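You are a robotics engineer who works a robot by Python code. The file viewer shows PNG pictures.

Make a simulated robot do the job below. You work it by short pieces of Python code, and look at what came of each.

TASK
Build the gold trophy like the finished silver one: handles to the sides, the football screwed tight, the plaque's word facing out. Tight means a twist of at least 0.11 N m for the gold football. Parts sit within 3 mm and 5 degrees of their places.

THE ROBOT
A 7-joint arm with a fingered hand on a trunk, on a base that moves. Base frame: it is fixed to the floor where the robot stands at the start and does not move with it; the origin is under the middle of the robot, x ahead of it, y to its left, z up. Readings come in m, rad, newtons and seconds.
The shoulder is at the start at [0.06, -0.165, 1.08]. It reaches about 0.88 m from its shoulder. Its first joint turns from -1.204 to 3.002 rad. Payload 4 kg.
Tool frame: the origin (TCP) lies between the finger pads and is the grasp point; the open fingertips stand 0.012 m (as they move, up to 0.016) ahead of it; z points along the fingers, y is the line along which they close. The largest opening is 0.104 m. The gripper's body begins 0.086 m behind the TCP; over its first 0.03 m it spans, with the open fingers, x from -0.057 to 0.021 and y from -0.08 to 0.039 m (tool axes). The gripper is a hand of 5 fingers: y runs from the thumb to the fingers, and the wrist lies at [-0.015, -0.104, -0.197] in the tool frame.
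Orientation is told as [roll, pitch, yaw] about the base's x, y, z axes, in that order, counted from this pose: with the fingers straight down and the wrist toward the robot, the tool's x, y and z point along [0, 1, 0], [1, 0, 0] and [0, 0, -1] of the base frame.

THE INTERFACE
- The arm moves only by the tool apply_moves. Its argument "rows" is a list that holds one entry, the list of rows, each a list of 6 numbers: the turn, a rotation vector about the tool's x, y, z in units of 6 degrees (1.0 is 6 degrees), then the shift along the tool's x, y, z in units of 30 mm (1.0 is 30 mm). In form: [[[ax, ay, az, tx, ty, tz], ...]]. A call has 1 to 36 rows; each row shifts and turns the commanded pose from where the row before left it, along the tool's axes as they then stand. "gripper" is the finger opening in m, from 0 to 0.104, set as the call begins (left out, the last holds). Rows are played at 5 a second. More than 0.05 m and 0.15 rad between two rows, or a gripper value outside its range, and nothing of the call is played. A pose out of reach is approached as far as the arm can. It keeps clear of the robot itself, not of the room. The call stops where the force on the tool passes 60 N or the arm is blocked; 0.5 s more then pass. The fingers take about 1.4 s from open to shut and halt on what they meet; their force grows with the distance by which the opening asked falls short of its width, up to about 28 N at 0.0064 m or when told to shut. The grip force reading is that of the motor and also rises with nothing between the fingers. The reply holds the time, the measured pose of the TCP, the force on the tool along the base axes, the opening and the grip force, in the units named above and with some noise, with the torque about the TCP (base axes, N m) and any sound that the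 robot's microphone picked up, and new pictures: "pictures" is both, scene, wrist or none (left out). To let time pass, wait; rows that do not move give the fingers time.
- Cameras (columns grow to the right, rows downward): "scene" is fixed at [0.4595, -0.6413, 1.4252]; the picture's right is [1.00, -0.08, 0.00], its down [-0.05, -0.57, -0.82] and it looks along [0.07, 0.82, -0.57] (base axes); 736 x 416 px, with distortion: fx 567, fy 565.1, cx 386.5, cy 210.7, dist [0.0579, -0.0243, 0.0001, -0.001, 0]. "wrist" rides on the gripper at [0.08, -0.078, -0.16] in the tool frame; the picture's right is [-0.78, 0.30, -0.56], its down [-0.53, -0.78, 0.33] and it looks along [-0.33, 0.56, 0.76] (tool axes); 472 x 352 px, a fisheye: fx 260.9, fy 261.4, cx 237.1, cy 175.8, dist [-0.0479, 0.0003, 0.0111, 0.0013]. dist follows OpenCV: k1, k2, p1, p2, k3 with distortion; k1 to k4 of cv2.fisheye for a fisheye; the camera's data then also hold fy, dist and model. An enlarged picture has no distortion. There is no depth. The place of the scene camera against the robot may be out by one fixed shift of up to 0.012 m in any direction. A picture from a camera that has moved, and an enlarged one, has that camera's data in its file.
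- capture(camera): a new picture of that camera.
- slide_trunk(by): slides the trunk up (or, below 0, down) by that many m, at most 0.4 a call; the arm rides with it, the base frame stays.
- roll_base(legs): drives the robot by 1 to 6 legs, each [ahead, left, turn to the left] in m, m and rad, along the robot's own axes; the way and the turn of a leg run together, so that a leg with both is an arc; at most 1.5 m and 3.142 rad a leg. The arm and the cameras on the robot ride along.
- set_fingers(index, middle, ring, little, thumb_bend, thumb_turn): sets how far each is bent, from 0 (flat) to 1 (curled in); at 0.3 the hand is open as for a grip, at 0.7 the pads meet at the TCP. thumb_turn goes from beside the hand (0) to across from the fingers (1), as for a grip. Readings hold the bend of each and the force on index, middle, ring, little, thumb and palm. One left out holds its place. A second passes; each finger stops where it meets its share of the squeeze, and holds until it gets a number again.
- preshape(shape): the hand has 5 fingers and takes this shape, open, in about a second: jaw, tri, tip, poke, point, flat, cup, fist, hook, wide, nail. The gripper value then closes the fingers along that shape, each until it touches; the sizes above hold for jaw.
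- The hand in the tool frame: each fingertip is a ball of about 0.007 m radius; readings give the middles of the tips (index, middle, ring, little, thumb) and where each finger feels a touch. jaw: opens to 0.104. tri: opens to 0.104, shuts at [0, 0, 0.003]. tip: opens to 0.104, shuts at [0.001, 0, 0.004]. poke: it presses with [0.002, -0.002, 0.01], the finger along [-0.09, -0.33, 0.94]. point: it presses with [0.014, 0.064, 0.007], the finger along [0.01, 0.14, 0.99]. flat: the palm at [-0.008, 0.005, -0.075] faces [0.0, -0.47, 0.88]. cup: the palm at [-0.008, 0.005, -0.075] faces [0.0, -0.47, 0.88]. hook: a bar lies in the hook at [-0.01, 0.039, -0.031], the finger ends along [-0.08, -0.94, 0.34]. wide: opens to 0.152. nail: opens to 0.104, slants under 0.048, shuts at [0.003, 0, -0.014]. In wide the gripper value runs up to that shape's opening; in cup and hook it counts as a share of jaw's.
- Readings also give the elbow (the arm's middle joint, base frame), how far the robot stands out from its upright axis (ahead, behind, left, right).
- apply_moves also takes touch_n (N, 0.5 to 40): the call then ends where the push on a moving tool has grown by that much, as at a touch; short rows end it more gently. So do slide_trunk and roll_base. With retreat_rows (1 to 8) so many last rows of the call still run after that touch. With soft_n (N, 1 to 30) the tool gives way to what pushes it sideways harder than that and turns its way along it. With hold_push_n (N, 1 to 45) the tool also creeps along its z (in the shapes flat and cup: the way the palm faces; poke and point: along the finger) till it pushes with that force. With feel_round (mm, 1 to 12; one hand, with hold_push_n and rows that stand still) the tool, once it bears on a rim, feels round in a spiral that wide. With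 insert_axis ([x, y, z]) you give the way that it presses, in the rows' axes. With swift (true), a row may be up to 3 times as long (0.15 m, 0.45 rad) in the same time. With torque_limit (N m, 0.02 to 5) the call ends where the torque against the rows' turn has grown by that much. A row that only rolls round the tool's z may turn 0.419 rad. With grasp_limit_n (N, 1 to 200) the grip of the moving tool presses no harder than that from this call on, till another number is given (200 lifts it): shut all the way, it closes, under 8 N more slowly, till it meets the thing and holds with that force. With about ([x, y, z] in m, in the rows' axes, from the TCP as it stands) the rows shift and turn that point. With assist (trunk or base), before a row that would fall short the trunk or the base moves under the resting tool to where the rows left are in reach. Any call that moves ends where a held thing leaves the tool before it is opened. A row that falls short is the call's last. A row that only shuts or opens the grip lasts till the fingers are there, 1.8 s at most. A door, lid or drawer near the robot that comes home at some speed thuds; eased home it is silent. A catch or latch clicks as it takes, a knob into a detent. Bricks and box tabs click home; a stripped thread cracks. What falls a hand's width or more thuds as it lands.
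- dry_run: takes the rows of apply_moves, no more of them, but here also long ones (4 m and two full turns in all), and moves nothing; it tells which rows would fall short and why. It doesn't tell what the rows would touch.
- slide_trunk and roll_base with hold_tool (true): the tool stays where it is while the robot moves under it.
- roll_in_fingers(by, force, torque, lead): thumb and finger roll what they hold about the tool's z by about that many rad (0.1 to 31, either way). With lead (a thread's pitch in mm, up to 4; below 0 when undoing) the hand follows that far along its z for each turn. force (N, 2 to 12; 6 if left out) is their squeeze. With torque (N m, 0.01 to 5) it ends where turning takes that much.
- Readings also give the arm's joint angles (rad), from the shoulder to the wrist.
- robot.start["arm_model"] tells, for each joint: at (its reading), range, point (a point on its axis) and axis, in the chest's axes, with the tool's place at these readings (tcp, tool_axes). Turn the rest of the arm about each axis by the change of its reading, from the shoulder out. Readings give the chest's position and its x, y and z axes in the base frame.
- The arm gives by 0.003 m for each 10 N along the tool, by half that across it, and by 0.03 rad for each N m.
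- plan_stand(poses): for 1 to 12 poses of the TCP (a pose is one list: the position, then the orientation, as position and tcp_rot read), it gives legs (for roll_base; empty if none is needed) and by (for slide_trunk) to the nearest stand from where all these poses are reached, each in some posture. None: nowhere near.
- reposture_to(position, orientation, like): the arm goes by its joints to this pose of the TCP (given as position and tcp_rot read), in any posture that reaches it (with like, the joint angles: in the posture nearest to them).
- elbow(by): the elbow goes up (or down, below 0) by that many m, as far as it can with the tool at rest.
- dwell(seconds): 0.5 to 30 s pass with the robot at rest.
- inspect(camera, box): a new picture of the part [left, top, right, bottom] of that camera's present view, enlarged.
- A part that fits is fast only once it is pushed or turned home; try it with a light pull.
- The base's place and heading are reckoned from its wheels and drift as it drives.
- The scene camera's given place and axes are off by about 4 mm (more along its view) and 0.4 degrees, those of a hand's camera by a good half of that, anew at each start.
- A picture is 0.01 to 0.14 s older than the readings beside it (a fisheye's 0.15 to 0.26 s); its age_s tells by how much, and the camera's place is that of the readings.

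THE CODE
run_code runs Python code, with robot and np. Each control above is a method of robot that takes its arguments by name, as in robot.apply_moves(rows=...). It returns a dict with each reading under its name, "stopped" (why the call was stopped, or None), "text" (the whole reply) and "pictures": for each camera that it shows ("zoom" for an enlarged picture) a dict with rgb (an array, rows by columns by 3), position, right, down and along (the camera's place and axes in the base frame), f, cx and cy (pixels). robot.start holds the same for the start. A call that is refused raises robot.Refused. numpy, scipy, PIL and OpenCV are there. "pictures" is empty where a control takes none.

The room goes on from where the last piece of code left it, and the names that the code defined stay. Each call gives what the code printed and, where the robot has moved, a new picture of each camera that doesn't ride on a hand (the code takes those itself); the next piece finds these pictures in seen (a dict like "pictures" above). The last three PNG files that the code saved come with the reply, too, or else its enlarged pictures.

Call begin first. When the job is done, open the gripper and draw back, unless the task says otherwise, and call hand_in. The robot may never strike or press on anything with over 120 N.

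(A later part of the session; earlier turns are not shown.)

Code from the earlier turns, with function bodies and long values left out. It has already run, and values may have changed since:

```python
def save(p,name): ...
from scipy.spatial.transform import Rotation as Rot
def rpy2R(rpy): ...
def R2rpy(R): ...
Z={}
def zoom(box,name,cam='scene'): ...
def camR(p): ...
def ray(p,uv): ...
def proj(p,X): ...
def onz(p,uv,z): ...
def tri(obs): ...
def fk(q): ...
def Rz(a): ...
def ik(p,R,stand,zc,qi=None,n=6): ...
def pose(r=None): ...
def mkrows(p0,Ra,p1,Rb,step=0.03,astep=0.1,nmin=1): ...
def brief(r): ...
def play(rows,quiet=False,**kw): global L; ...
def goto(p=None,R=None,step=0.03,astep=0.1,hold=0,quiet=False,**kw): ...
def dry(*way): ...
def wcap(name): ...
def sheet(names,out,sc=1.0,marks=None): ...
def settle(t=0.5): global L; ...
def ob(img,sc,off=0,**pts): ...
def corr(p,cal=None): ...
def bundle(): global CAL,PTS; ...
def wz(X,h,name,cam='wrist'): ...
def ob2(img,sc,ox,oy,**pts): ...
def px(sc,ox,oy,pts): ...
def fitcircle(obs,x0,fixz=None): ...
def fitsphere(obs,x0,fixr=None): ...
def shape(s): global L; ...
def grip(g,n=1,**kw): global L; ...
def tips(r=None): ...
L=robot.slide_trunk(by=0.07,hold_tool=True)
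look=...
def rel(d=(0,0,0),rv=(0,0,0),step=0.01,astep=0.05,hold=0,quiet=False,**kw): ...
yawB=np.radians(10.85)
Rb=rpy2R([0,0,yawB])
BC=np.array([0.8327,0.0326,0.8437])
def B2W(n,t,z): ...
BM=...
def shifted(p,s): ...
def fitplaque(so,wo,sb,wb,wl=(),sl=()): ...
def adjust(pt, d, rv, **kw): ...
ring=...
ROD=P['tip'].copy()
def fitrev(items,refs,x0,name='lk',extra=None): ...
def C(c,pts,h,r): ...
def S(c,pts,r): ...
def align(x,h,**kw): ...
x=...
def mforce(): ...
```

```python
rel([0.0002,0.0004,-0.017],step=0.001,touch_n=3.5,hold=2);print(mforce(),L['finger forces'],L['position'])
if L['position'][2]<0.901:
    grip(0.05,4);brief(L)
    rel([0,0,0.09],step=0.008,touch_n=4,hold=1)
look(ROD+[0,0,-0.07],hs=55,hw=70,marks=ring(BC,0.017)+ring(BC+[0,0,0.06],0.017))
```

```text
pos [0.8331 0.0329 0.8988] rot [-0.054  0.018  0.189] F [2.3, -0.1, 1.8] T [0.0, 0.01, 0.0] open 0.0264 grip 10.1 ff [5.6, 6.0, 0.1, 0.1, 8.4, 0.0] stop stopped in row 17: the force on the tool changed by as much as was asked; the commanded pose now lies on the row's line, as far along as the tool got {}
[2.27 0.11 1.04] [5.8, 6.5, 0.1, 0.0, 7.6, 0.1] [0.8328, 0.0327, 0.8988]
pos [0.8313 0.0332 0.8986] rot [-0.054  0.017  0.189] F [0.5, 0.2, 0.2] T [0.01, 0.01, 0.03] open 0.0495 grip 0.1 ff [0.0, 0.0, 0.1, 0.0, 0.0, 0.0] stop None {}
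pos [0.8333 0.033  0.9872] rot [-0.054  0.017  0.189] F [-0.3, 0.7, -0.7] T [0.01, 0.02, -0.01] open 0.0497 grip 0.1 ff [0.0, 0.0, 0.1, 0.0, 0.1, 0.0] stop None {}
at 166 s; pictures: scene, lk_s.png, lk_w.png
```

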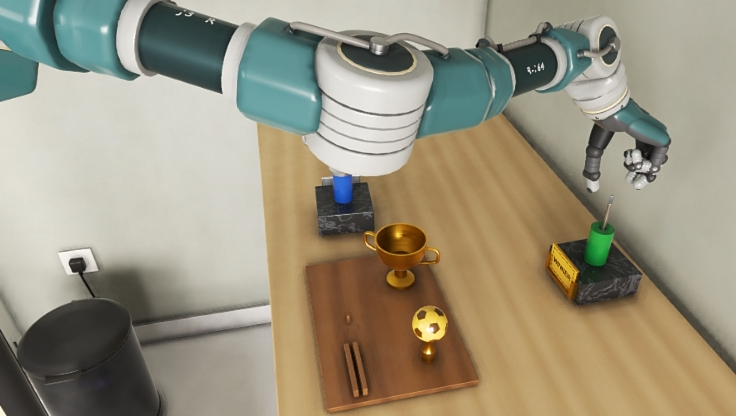

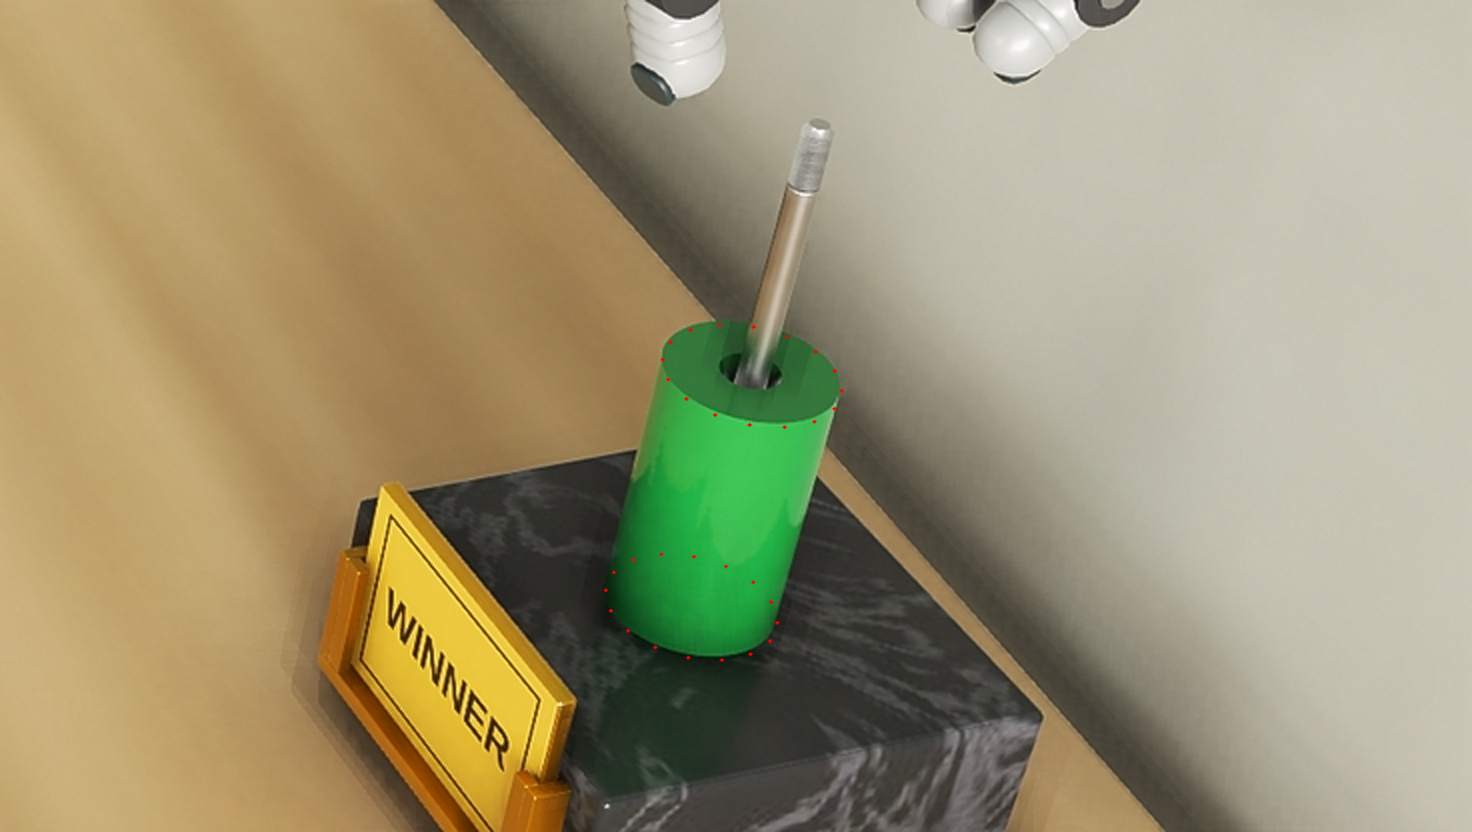

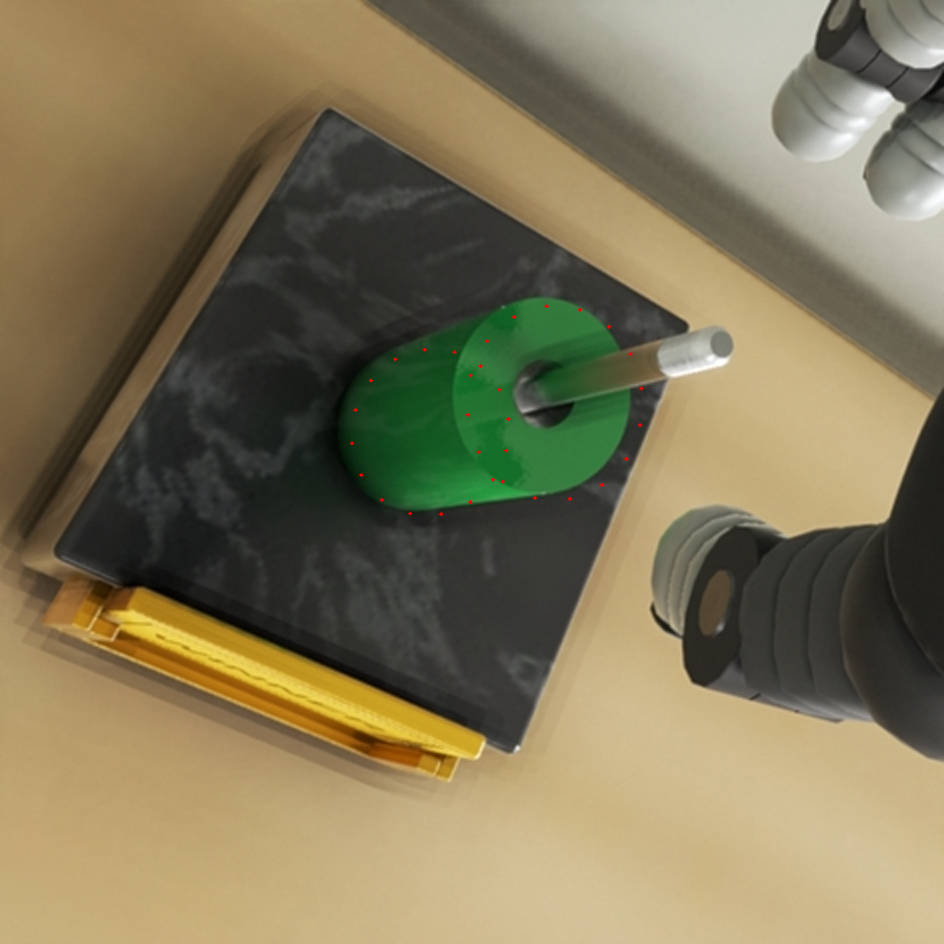

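```python
CUP=np.array([0.5303,0.0456,0.893]);yawC=np.radians(62.9);Ru=rpy2R([0,0,yawC])
way=[([0.80,0.03,1.01],Rb),([0.60,0.04,1.0],rpy2R([0,0,0.8])),(CUP+[0,0,0.06],Ru),(CUP+[0,0,0.025],Ru)]
r=dry(*way,(CUP-[0,0,0.01],Ru),(CUP+[0,0,0.06],Ru))
if 'would fall short' not in r['text']:
    for i,w in enumerate(way):
        goto(*w,quiet=True,step=0.025 if i<3 else 0.01,**(dict(gripper=0.104) if i==1 else {}))
        if L['stopped']:break
    settle();brief(L);print(L['fingertips']);print(L['joint angles'],L['elbow'])
    hd=np.array([np.cos(np.radians(-27.1)),np.sin(np.radians(-27.1)),0])
    look(CUP+[0,0,-0.005],hs=55,hw=100,marks=ring(CUP,0.04,24)+list(tips()[[0,1,4]])+[CUP+s*hd-[0,0,0.006] for s in(-0.058,-0.05,0.05,0.058)])
```

```text
every row is in reach
fingertips at the last pose, as now bent (base frame): [[0.536, 0.08, 0.95], [0.552, 0.072, 0.95], [0.548, 0.03, 1.01], [0.557, 0.024, 1.016], [0.514, 0.018, 0.951]]
pos [0.5284 0.0446 0.9197] rot [ 0.002 -0.001  1.103] F [0.0, 0.7, -0.8] T [0.0, -0.01, 0.05] open 0.103 grip 0.0 ff [0.0, 0.0, 0.0, 0.0, 0.0, 0.0] stop None {}
[[0.0086, 0.0569, 0.0032], [-0.0078, 0.0588, 0.0038], [-0.025, -0.0077, -0.0565], [-0.0356, -0.0084, -0.0618], [0.0007, -0.0606, 0.0016]]
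[0.639, 1.566, -1.248, 2.037, 0.937, -0.415, 0.468] [0.4065, -0.3141, 1.2885]
at 172 s; pictures: scene, lk_s.png, lk_w.png
```

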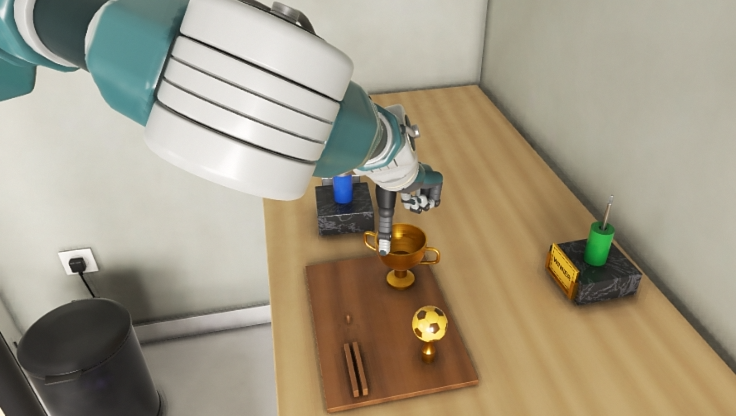

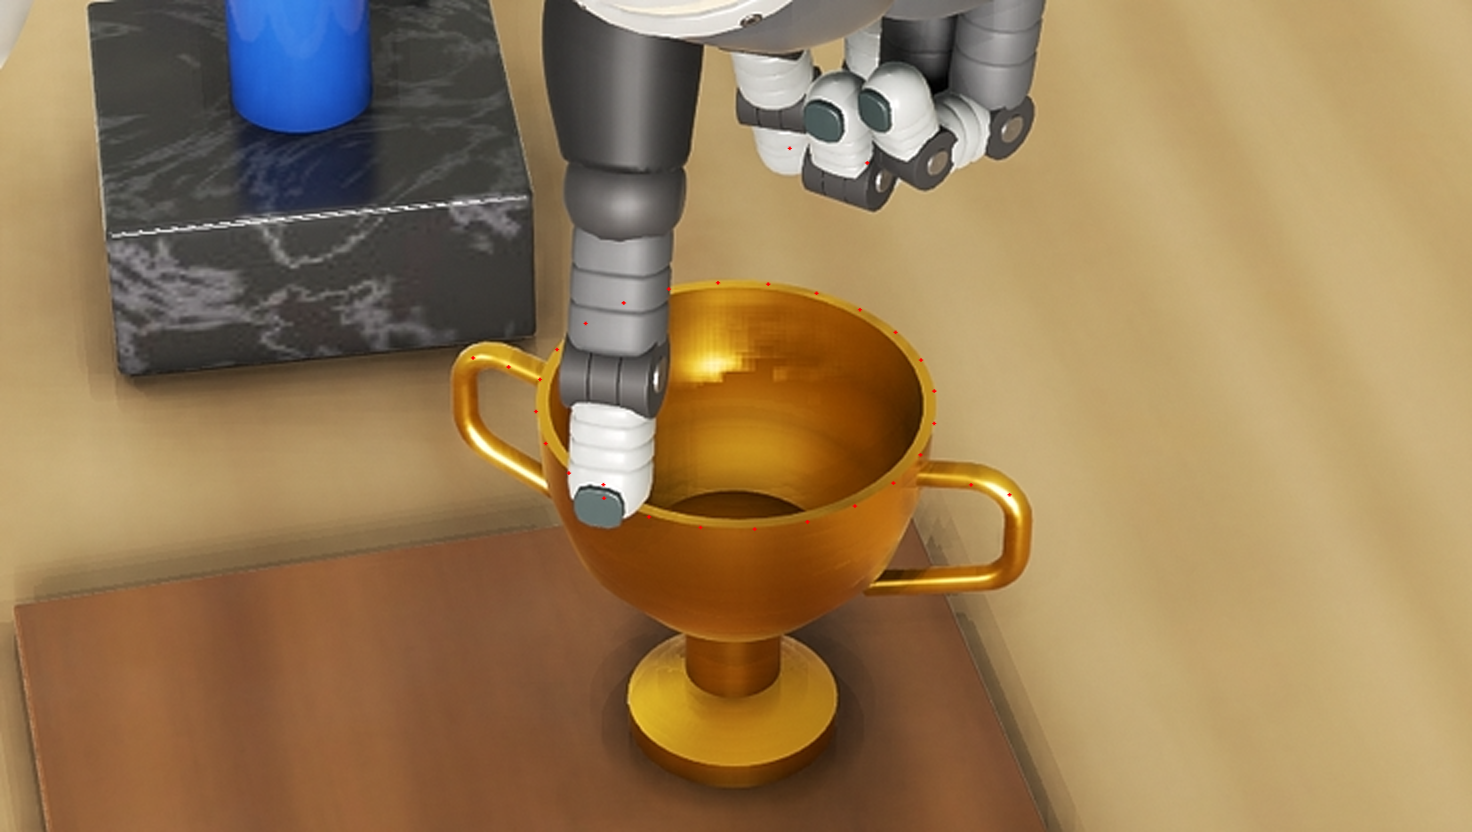

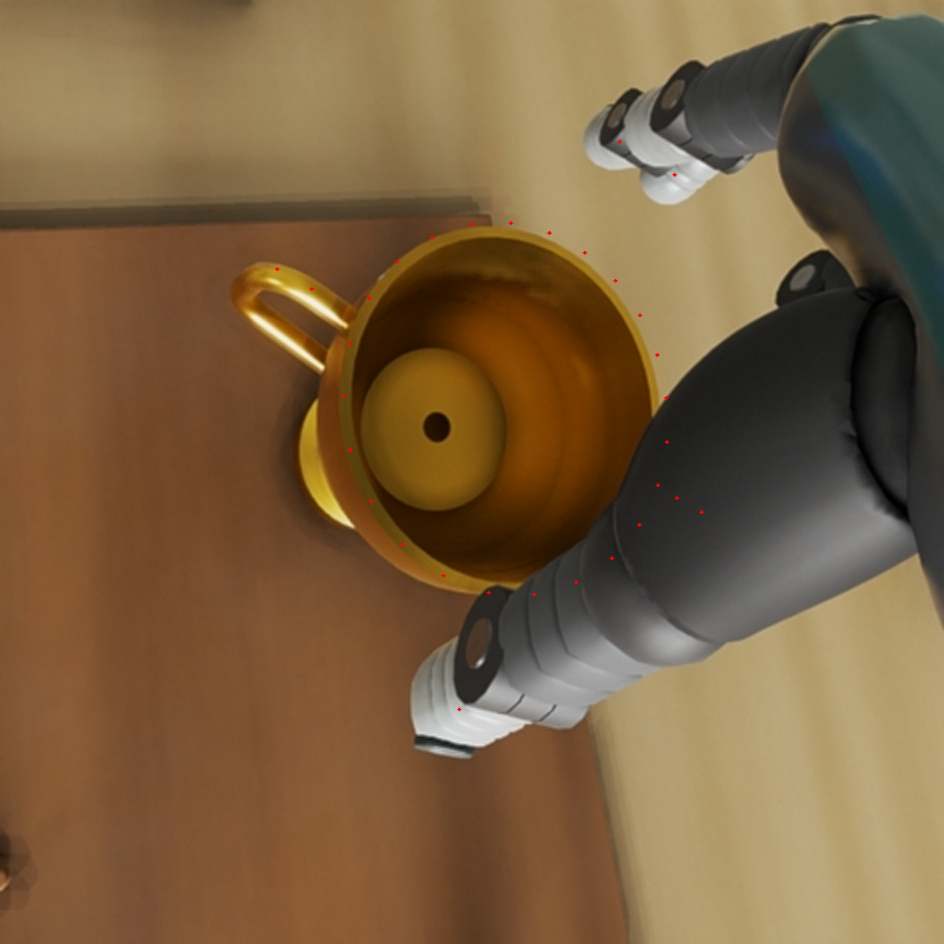

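```python
rel([0.0015,0.001,0],step=0.002,quiet=True)
rel([0,0,-0.0335],step=0.005,touch_n=3,hold=1)
if not L['stopped']:
    grip(0.0,6,grasp_limit_n=7);brief(L);print(L['fingertips'],L['touch'],L.get('mean force'))
    grip(0.0,3,grasp_limit_n=12);brief(L);print(L['fingertips'],L['touch'],L.get('mean force'))
look(CUP+[0,0,-0.03],hs=55,hw=100,marks=ring(CUP,0.04,24)+ring(CUP-[0,0,0.0855],0.022))
```

```text
pos [0.5325 0.0461 0.8851] rot [ 0.004 -0.001  1.105] F [-0.8, -0.5, 0.1] T [-0.01, 0.01, 0.0] open 0.103 grip 0.0 ff [0.0, 0.0, 0.0, 0.0, 0.0, 0.0] stop None {}
pos [0.5326 0.046  0.8852] rot [ 0.002 -0.001  1.103] F [0.1, 0.3, -0.1] T [-0.02, 0.0, 0.01] open 0.0775 grip 7.0 ff [0.0, 4.7, 0.0, 0.1, 5.2, 0.0] stop None {}
[[0.0083, 0.0502, 0.0054], [-0.0089, 0.0432, 0.0048], [-0.024, -0.0067, -0.0618], [-0.036, -0.0079, -0.0673], [0.0009, -0.0433, 0.0026]] [None, [-0.0073, 0.0385, 0.0032], None, None, [0.0004, -0.0383, 0.0026]] [-0.17, -0.06, 0.18]
pos [0.5325 0.0461 0.8854] rot [ 0.002 -0.001  1.103] F [-0.2, 0.2, -0.1] T [-0.04, 0.0, -0.02] open 0.0776 grip 11.2 ff [1.6, 7.7, 0.1, 0.0, 10.1, 0.0] stop None {}
[[0.0085, 0.0459, 0.0057], [-0.0089, 0.0432, 0.0048], [-0.0252, -0.0049, -0.0651], [-0.0372, -0.0064, -0.0701], [-0.0001, -0.0429, 0.0023]] [[0.007, 0.0407, -0.0069], [-0.0072, 0.0394, 0.0043], None, None, [-0.0006, -0.0382, 0.0028]] [-0.46, -0.51, -0.1]
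at 177 s; pictures: scene, lk_s.png, lk_w.png
```

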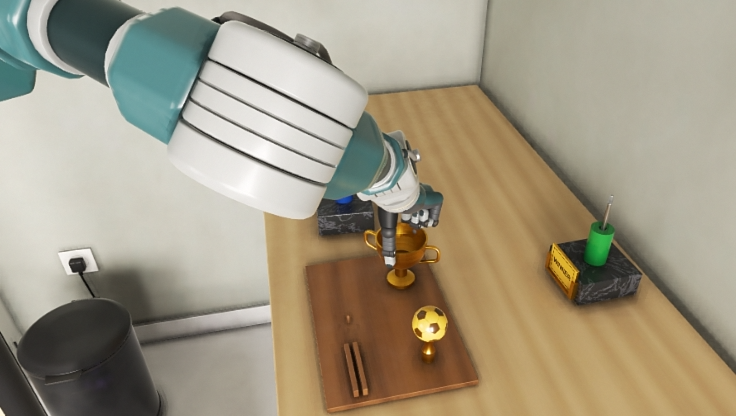

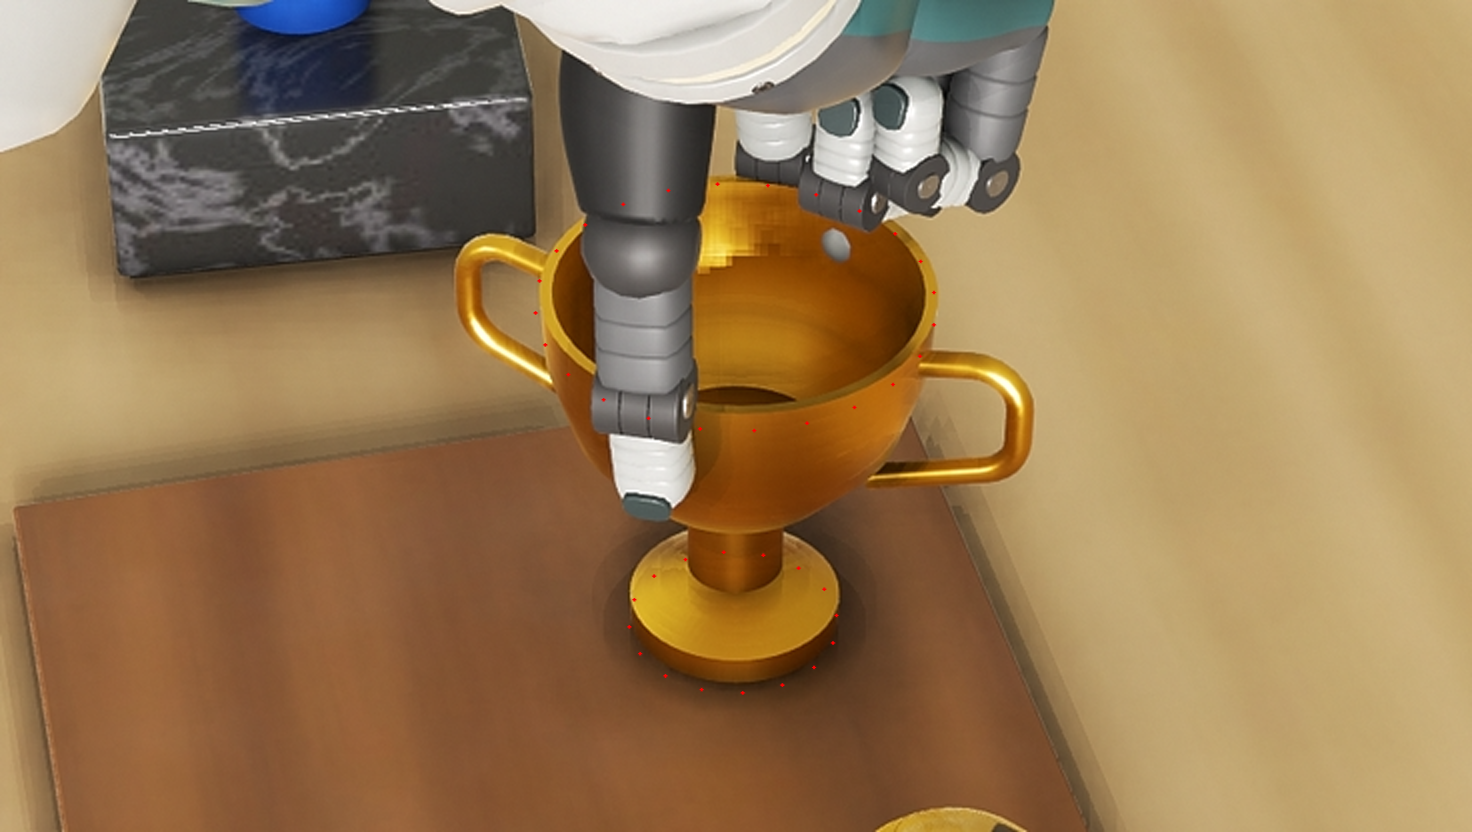

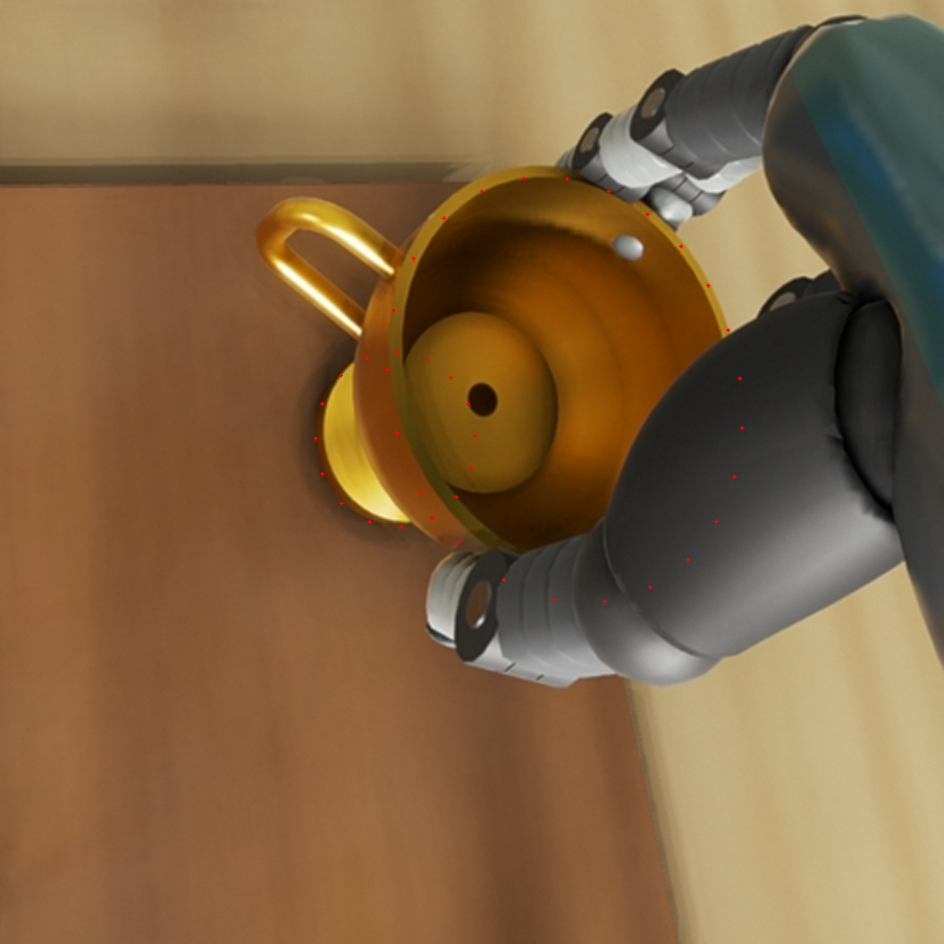

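```python
rel([0,0,0.035],step=0.003,hold=3,touch_n=8);print(L['fingertips'],L['touch'],L.get('mean force'))
settle(1.5);print(L['fingertips'],L['touch'],L.get('mean force'),L['finger forces'])
look(CUP+[0,0,0.0],hs=55,hw=100,marks=ring(CUP+[0,0,0.035],0.04,24)+ring(CUP-[0,0,0.0505],0.022))
```

```text
pos [0.532  0.0462 0.9191] rot [ 0.002 -0.003  1.103] F [0.6, -0.8, -0.4] T [0.0, 0.01, 0.03] open 0.0776 grip 12.8 ff [1.2, 8.6, 0.1, 0.0, 9.8, 0.1] stop None {}
[[0.0085, 0.0459, 0.0057], [-0.0089, 0.0432, 0.0048], [-0.0252, -0.0049, -0.0651], [-0.0372, -0.0064, -0.0701], [0.0001, -0.0418, 0.0034]] [[0.0072, 0.04, -0.0072], [-0.0074, 0.0398, 0.0044], None, None, [0.0016, -0.0366, 0.0032]] [0.05, -0.29, -0.81]
[[0.0085, 0.0459, 0.0057], [-0.0089, 0.0432, 0.0048], [-0.0252, -0.0049, -0.0651], [-0.0372, -0.0064, -0.0701], [0.0001, -0.0418, 0.0034]] [[0.0074, 0.0399, -0.0067], [-0.0084, 0.0394, 0.0043], None, None, [0.0016, -0.0367, 0.0036]] [-0.11, 0.22, -0.64] [1.4, 8.6, 0.0, 0.0, 9.7, 0.0]
at 182 s; pictures: scene, lk_s.png, lk_w.png
```

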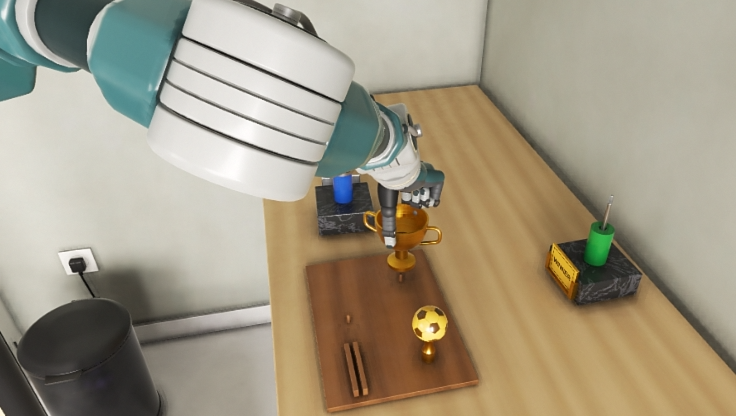

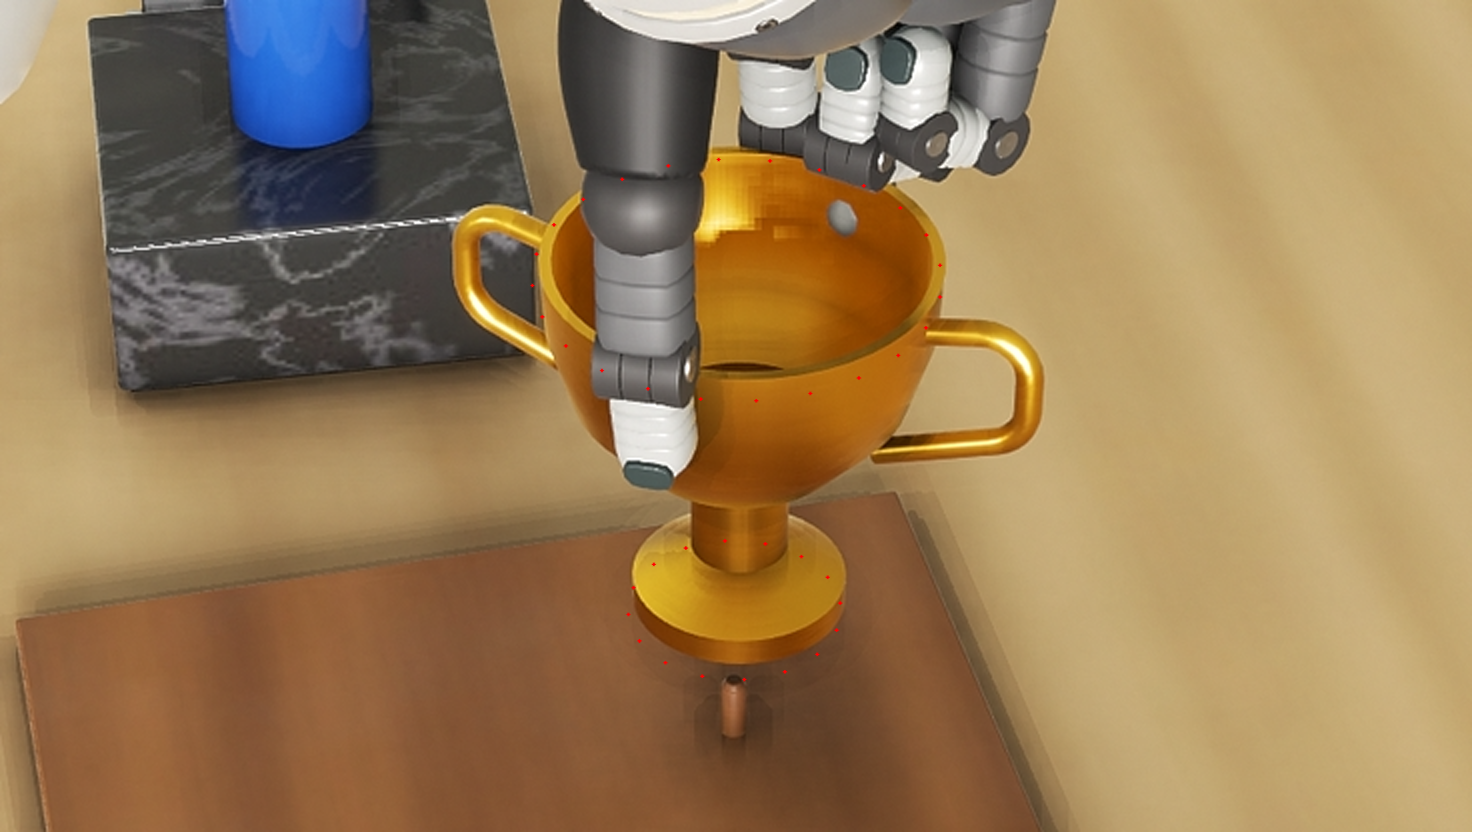

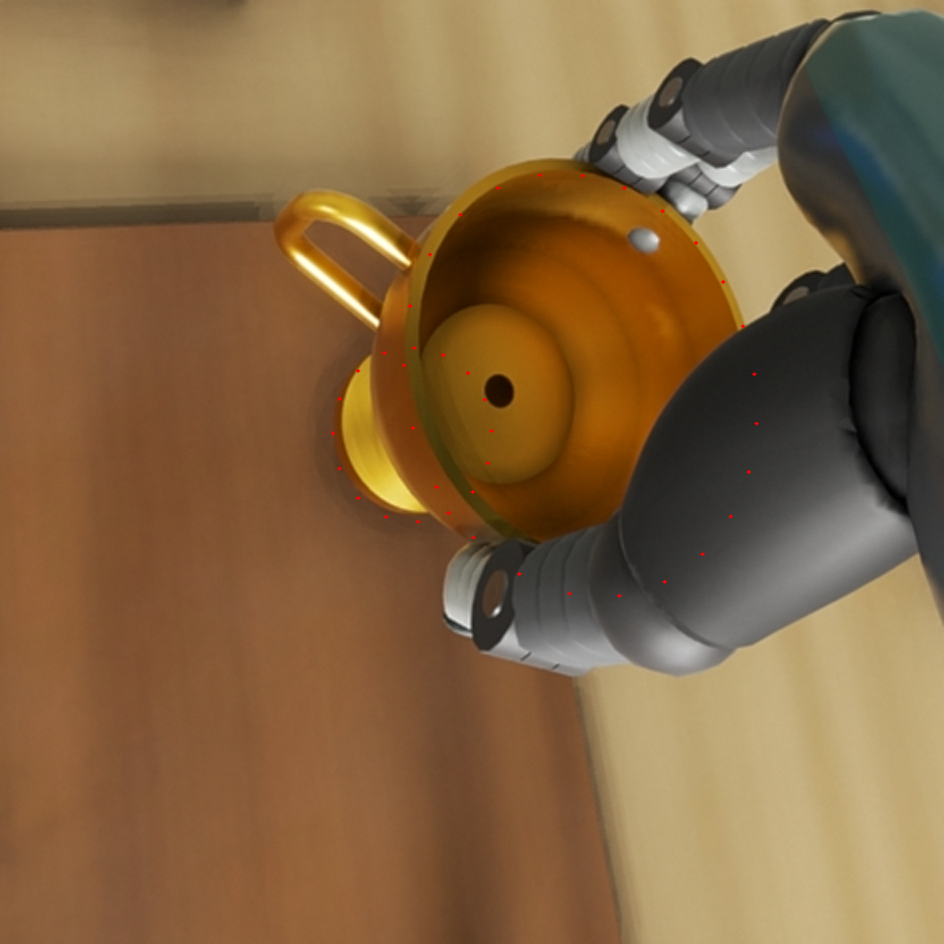

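```python
way=[([0.535,0.046,1.0],Ru),([0.68,0.04,1.07],rpy2R([0,0,0.6])),([ROD[0],ROD[1],1.07],Rb),([ROD[0],ROD[1],1.058],Rb)]
r=dry(*way,([ROD[0],ROD[1],0.98],Rb))
if 'would fall short' not in r['text']:
    for i,w in enumerate(way):
        goto(*w,quiet=True,step=0.015 if i<3 else 0.005,astep=0.05)
        if L['stopped']:break
    settle();brief(L);print(L['fingertips'],L['touch']);print(L['joint angles'],L['elbow'],L['chest position'])
    look(ROD+[0,0,0.045],hs=55,hw=100,marks=[ROD])
```

```text
every row is in reach
fingertips at the last pose, as now bent (base frame): [[0.877, 0.049, 0.975], [0.877, 0.031, 0.977], [0.833, 0.007, 1.046], [0.834, -0.005, 1.051], [0.792, 0.025, 0.978]]
pos [0.8327 0.0301 1.0583] rot [-0.002  0.003  0.188] F [0.4, 0.0, -1.3] T [-0.03, 0.02, 0.02] open 0.0748 grip 11.7 ff [1.1, 9.0, 0.0, 0.0, 10.0, 0.1] stop None {}
[[0.0081, 0.0457, 0.0053], [-0.0086, 0.0431, 0.0042], [-0.0248, -0.0041, -0.0659], [-0.0372, -0.0064, -0.0701], [0.0001, -0.0424, 0.0026]] [[0.0069, 0.0402, -0.0009], [-0.0084, 0.0392, 0.0042], None, None, [0.0015, -0.0375, 0.0033]]
[1.138, 1.141, -1.018, 1.145, 0.998, -1.084, 0.595] [0.4735, -0.194, 1.246] [0.0055, -0.002, 1.297]
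at 191 s; pictures: scene, lk_s.png, lk_w.png
```

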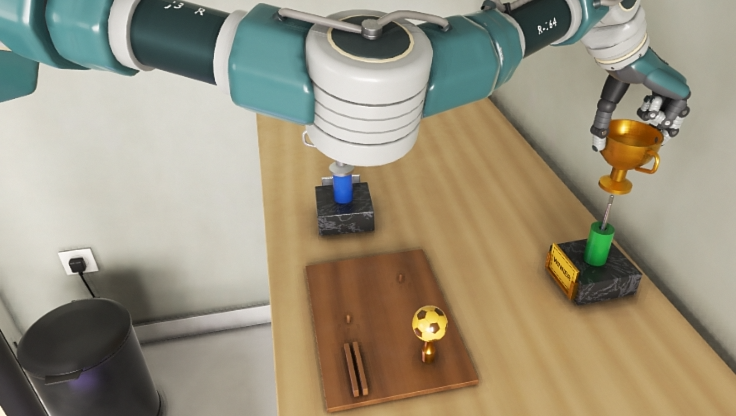

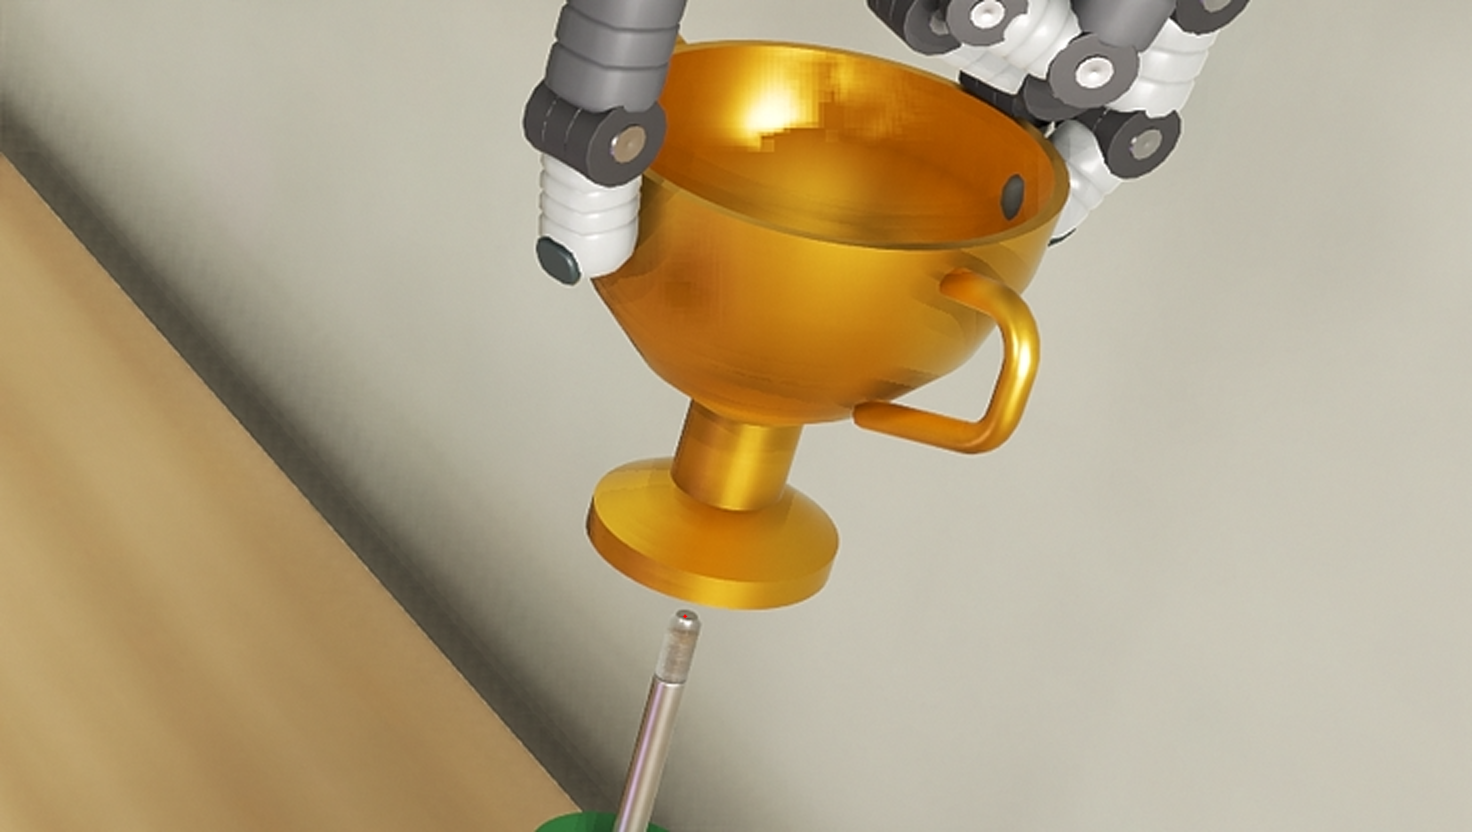

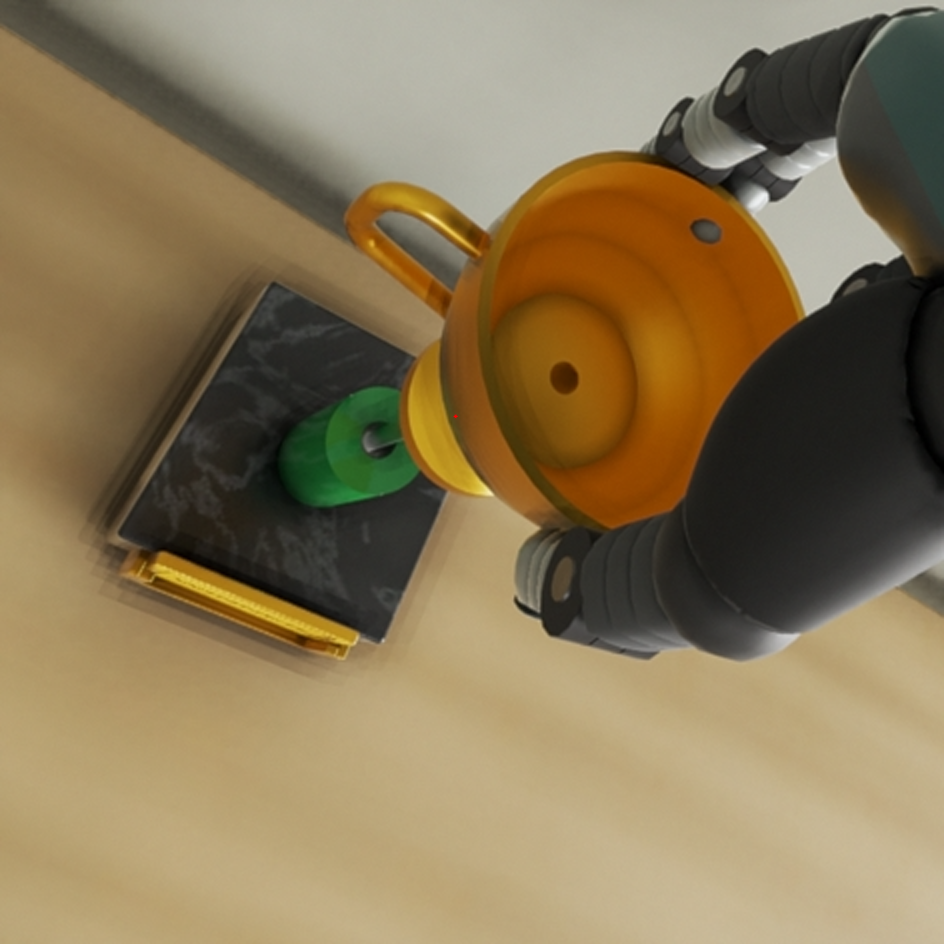

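```python
BM['ct']=BC+[0,0,0.06]
def cupfit(sf,sr,sst,wh,wr,wf,refs,x0=(0,0,10)):
    return fitrev(C('s',sf,0,22)+C('s',sr,85.5,40)+S('s',sst,0)+[('w','pt',wh,50)]+C('w',wr,85.5,40)+C('w',wf,0,22),refs,list(x0))
x=cupfit([(587,527),(650,588),(752,610),(827,587)],[(750,40),(1069,185),(925,251),(900,57)],[(737,447)],(564,378),[(620,151),(478,310),(802,315),(540,178)],[(399,410),(420,467),(470,495)],
  [('w','A',(274,281)),('w','D',(118,535)),('w','C',(382,642)),('w','ct',(378,441)),('s','tip',(687,615)),('s','rod',(633,828))])
def handle(x,obs,name='lk'):
    # obs: (cam, uv, side) on the centre line of a handle's tube; gives the plane's heading
    o=ROD+x[:3]/1000;R=Rot.from_rotvec([x[3]/100,x[4]/100,0]).as_matrix()
    cs={'s':shifted(Z[name+'sc'],x[5:8]/1000),'w':shifted(Z[name+'wc'],x[8:11]/1000)}
    for c,uv,mode,val in obs:
        oo,d=ray(cs[c],px(2,0,0,[uv])[0]);oo=R.T@(oo-o);d=R.T@d
        if mode=='h': X=oo+d*((val/1000-oo[2])/d[2])
        else:
            a=d[:2]@d[:2];b=2*oo[:2]@d[:2];cc=oo[:2]@oo[:2]-(val/1000)**2;X=oo+d*((-b-np.sqrt(b*b-4*a*cc))/(2*a))
        print(c,uv,'r',round(np.linalg.norm(X[:2])*1000,1),'h',round(X[2]*1000,1),'heading-base',round((np.degrees(np.arctan2(X[1],X[0])-yawB))%180-90,1))
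handle(x,[('s',(1020,360),'r',58.5),('s',(975,437),'r',54),('s',(955,287),'r',40),('w',(400,197),'r',55),('w',(480,243),'r',40.5),('w',(358,228),'r',58.5)])
```

```text
bottom - rod tip mm [ 0.08 -1.5  16.89] +- [0.19 0.23 0.27] tilt about x,y deg [0.57 0.93] +- [0.16 0.2 ] shifts [-0.4  0.1 -0.2  0.4 -1.9  0.5]
res [ 0.2 -0.1 -0.1  0.2 -0.4 -0.  -0.1  0.4  0.2  0.7  1.6  0.4 -0.9 -0.1  0.2 -0.6 -0.5  0.  -0.7 -0.1  0.3  0.2 -0.2 -0.   0.6  0.2 -0.  -0.  -0.4]
s (1020, 360) r 58.5 h 74.1 heading-base 0.8
s (975, 437) r 54.0 h 56.2 heading-base 1.1
s (955, 287) r 40.0 h 77.9 heading-base 0.2
w (400, 197) r 55.0 h 59.7 heading-base -11.3
w (480, 243) r 40.5 h 81.3 heading-base -0.4
w (358, 228) r 58.5 h 62.5 heading-base 1.0
at 191 s; pictures: none, as the robot has not moved
```

```python
align(x,0.005)
look(ROD+[0,0,0.035],hs=45,hw=62,marks=[ROD],Xw=ROD+[0,0,0.02])
```

```text
pos [0.8312 0.0324 1.045 ] rot [-0.015 -0.009  0.189] F [-0.9, 0.1, 0.1] T [0.0, 0.0, 0.01] open 0.0759 grip 12.4 ff [1.0, 8.9, 0.1, 0.1, 9.6, 0.1] stop None {}
at 193 s; pictures: scene, lk_s.png, lk_w.png
```

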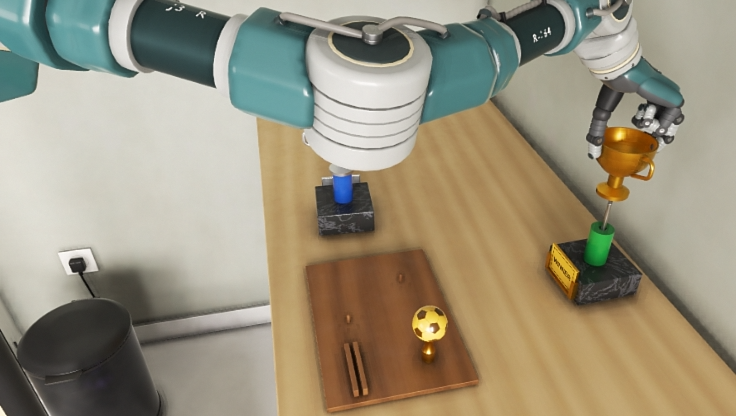

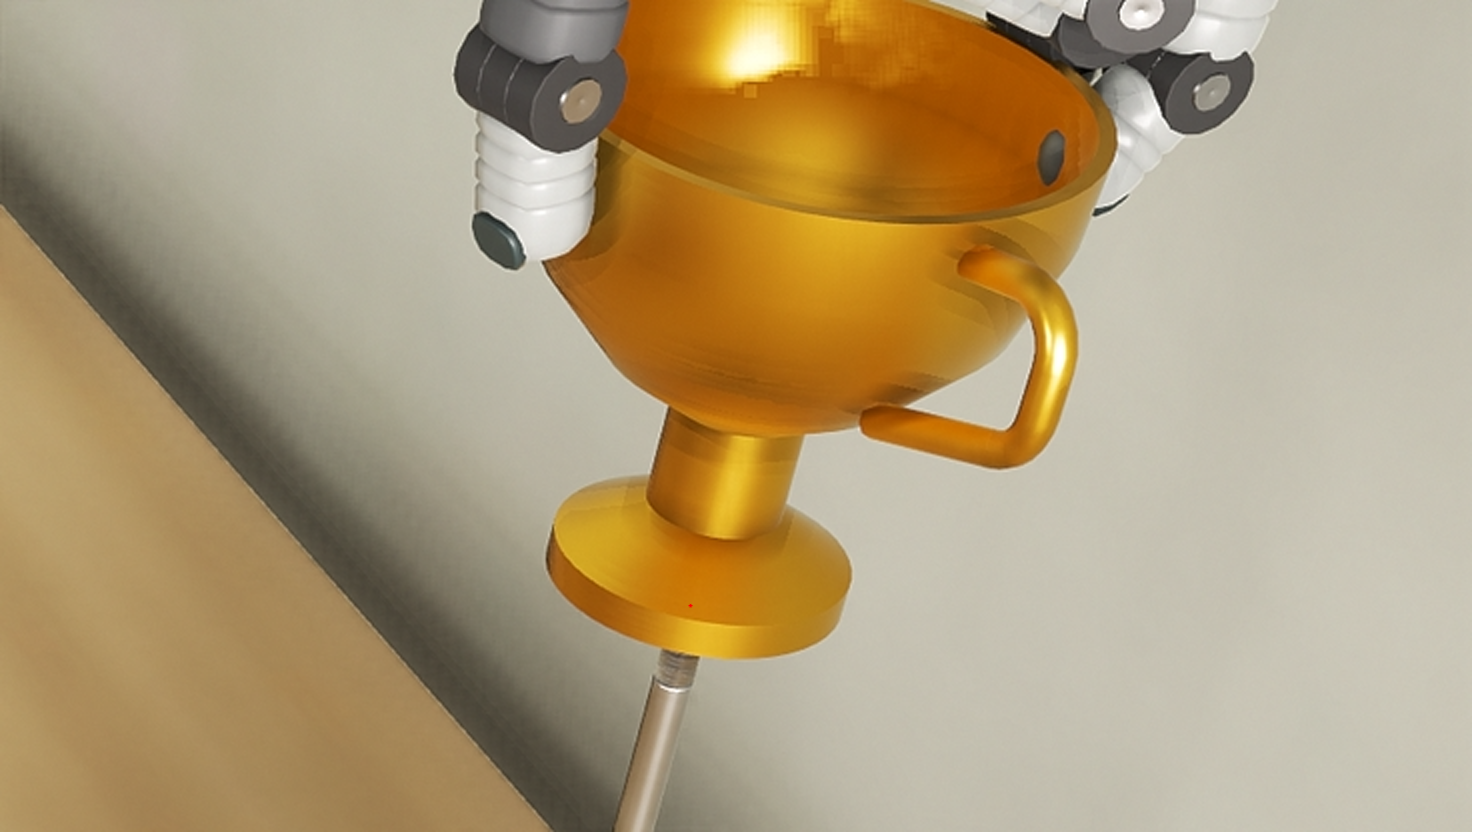

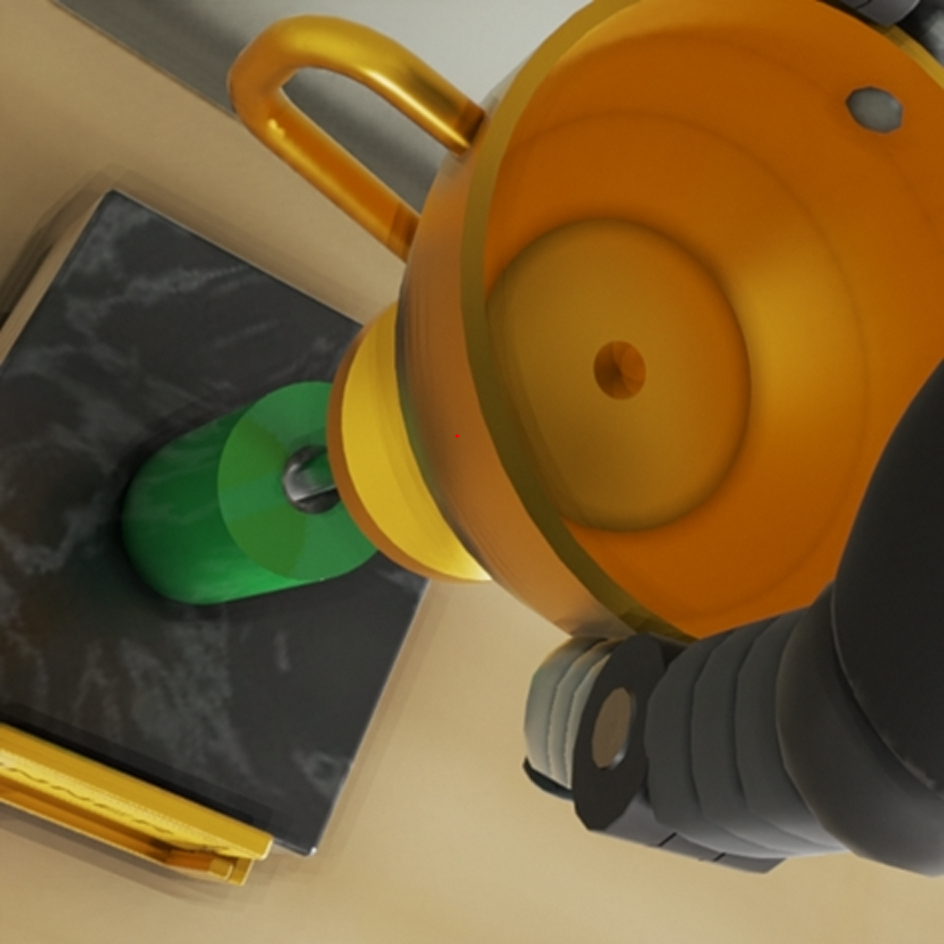

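```python
refs=[('w','A',(112,190)),('w','C',(313,854)),('w','ct',(311,480)),('w','rod',(330,472)),('s','rod',(674,685)),('s','rod',(634,828))]
base_items=C('s',[(546,558),(620,632),(745,659),(838,630)],0,22)+S('s',[(725,465)],0)+C('w',[(326,430),(350,520),(400,565),(450,582),(350,345)],0,22)
rim=lambda h:C('s',[(1117,150),(945,224),(800,212)],h,40)+C('w',[(460,290),(500,105),(520,495),(600,602)],h,40)
for hf,hr in [(50,85.5),(48,85),(47,85),(48,84)]:
    print(hf,hr);x=fitrev(base_items+rim(hr)+[('w','pt',(620,370),hf)],refs,[0,0,5])
```

```text
50 85.5
bottom - rod tip mm [-0.62 -0.19  4.27] +- [0.18 0.2  0.39] tilt about x,y deg [-0.62  0.86] +- [0.14 0.14] shifts [-0.3 -0.  -0.1 -1.3 -0.4  1.6]
res [ 0.2 -0.3 -0.2  0.2  0.2 -0.5 -0.1 -0.3 -0.1 -0.4 -0.4  0.1  0.2 -0.2 -0.  -0.6 -0.3  0.6  1.6 -0.6  0.1  0.2 -0.2  0.4  0.5 -0.1 -0.5 -0.2]
48 85
bottom - rod tip mm [-0.72 -0.28  4.78] +- [0.18 0.2  0.39] tilt about x,y deg [-0.73  0.96] +- [0.14 0.14] shifts [-0.2  0.1  0.1 -1.1 -0.5  0.9]
res [ 0.2 -0.1 -0.1  0.3  0.2 -0.3  0.  -0.2 -0.2 -0.3 -0.4 -0.   0.1 -0.1 -0.1 -0.4 -0.2  0.4  1.1 -0.5  0.1  0.  -0.2  0.4  0.5 -0.1 -0.5 -0.1]
47 85
bottom - rod tip mm [-0.72 -0.28  4.95] +- [0.18 0.2  0.39] tilt about x,y deg [-0.73  0.93] +- [0.14 0.14] shifts [-0.2  0.2  0.2 -1.  -0.6  0.5]
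res [ 0.2 -0.1 -0.   0.3  0.2 -0.3  0.1 -0.2 -0.2 -0.2 -0.4 -0.   0.1 -0.1 -0.1 -0.4 -0.2  0.3  0.7 -0.4  0.1 -0.  -0.2  0.4  0.6 -0.1 -0.4 -0.1]
48 84
bottom - rod tip mm [-0.91 -0.46  5.12] +- [0.18 0.21 0.4 ] tilt about x,y deg [-0.95  1.31] +- [0.14 0.14] shifts [-0.2  0.2  0.  -1.2 -0.5  1.1]
res [ 0.1  0.1  0.2  0.4  0.2 -0.2  0.1 -0.3 -0.4 -0.1 -0.5 -0.4 -0.2 -0.4 -0.4 -0.5 -0.1  0.5  1.2 -0.5  0.1  0.1 -0.2  0.4  0.5 -0.1 -0.5 -0.1]
at 193 s; pictures: none, as the robot has not moved
```

```python
x=fitrev(base_items+rim(85)+[('w','pt',(620,370),46)],refs,[0,0,5])
align(x,0.002,quiet=True)
rel([0,0,-0.02],step=0.001,touch_n=3,hold=2);print(L.get('mean force'),L['touch'])
look(ROD+[0,0,0.015],hs=50,hw=80,marks=[ROD],Xw=ROD+[0,0,0.01])
```

```text
bottom - rod tip mm [-0.72 -0.27  5.12] +- [0.18 0.21 0.39] tilt about x,y deg [-0.74  0.89] +- [0.14 0.14] shifts [-0.2  0.2  0.3 -0.9 -0.7  0.1]
res [ 0.2 -0.1 -0.   0.3  0.2 -0.2  0.2 -0.1 -0.2 -0.2 -0.3  0.   0.1  0.  -0.1 -0.3 -0.1  0.1  0.4 -0.3  0.  -0.1 -0.2  0.4  0.6 -0.1 -0.4 -0.1]
pos [0.8319 0.032  1.0222] rot [-0.006 -0.027  0.189] F [-0.1, 0.1, -0.1] T [0.01, 0.0, 0.0] open 0.0751 grip 11.9 ff [1.1, 9.0, 0.1, 0.1, 9.8, 0.0] stop None {}
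[0.11, -0.34, -0.55] [[0.0067, 0.0395, -0.001], [-0.0081, 0.0392, 0.0038], None, None, [-0.0002, -0.0373, 0.0029]]
at 199 s; pictures: scene, lk_s.png, lk_w.png
```

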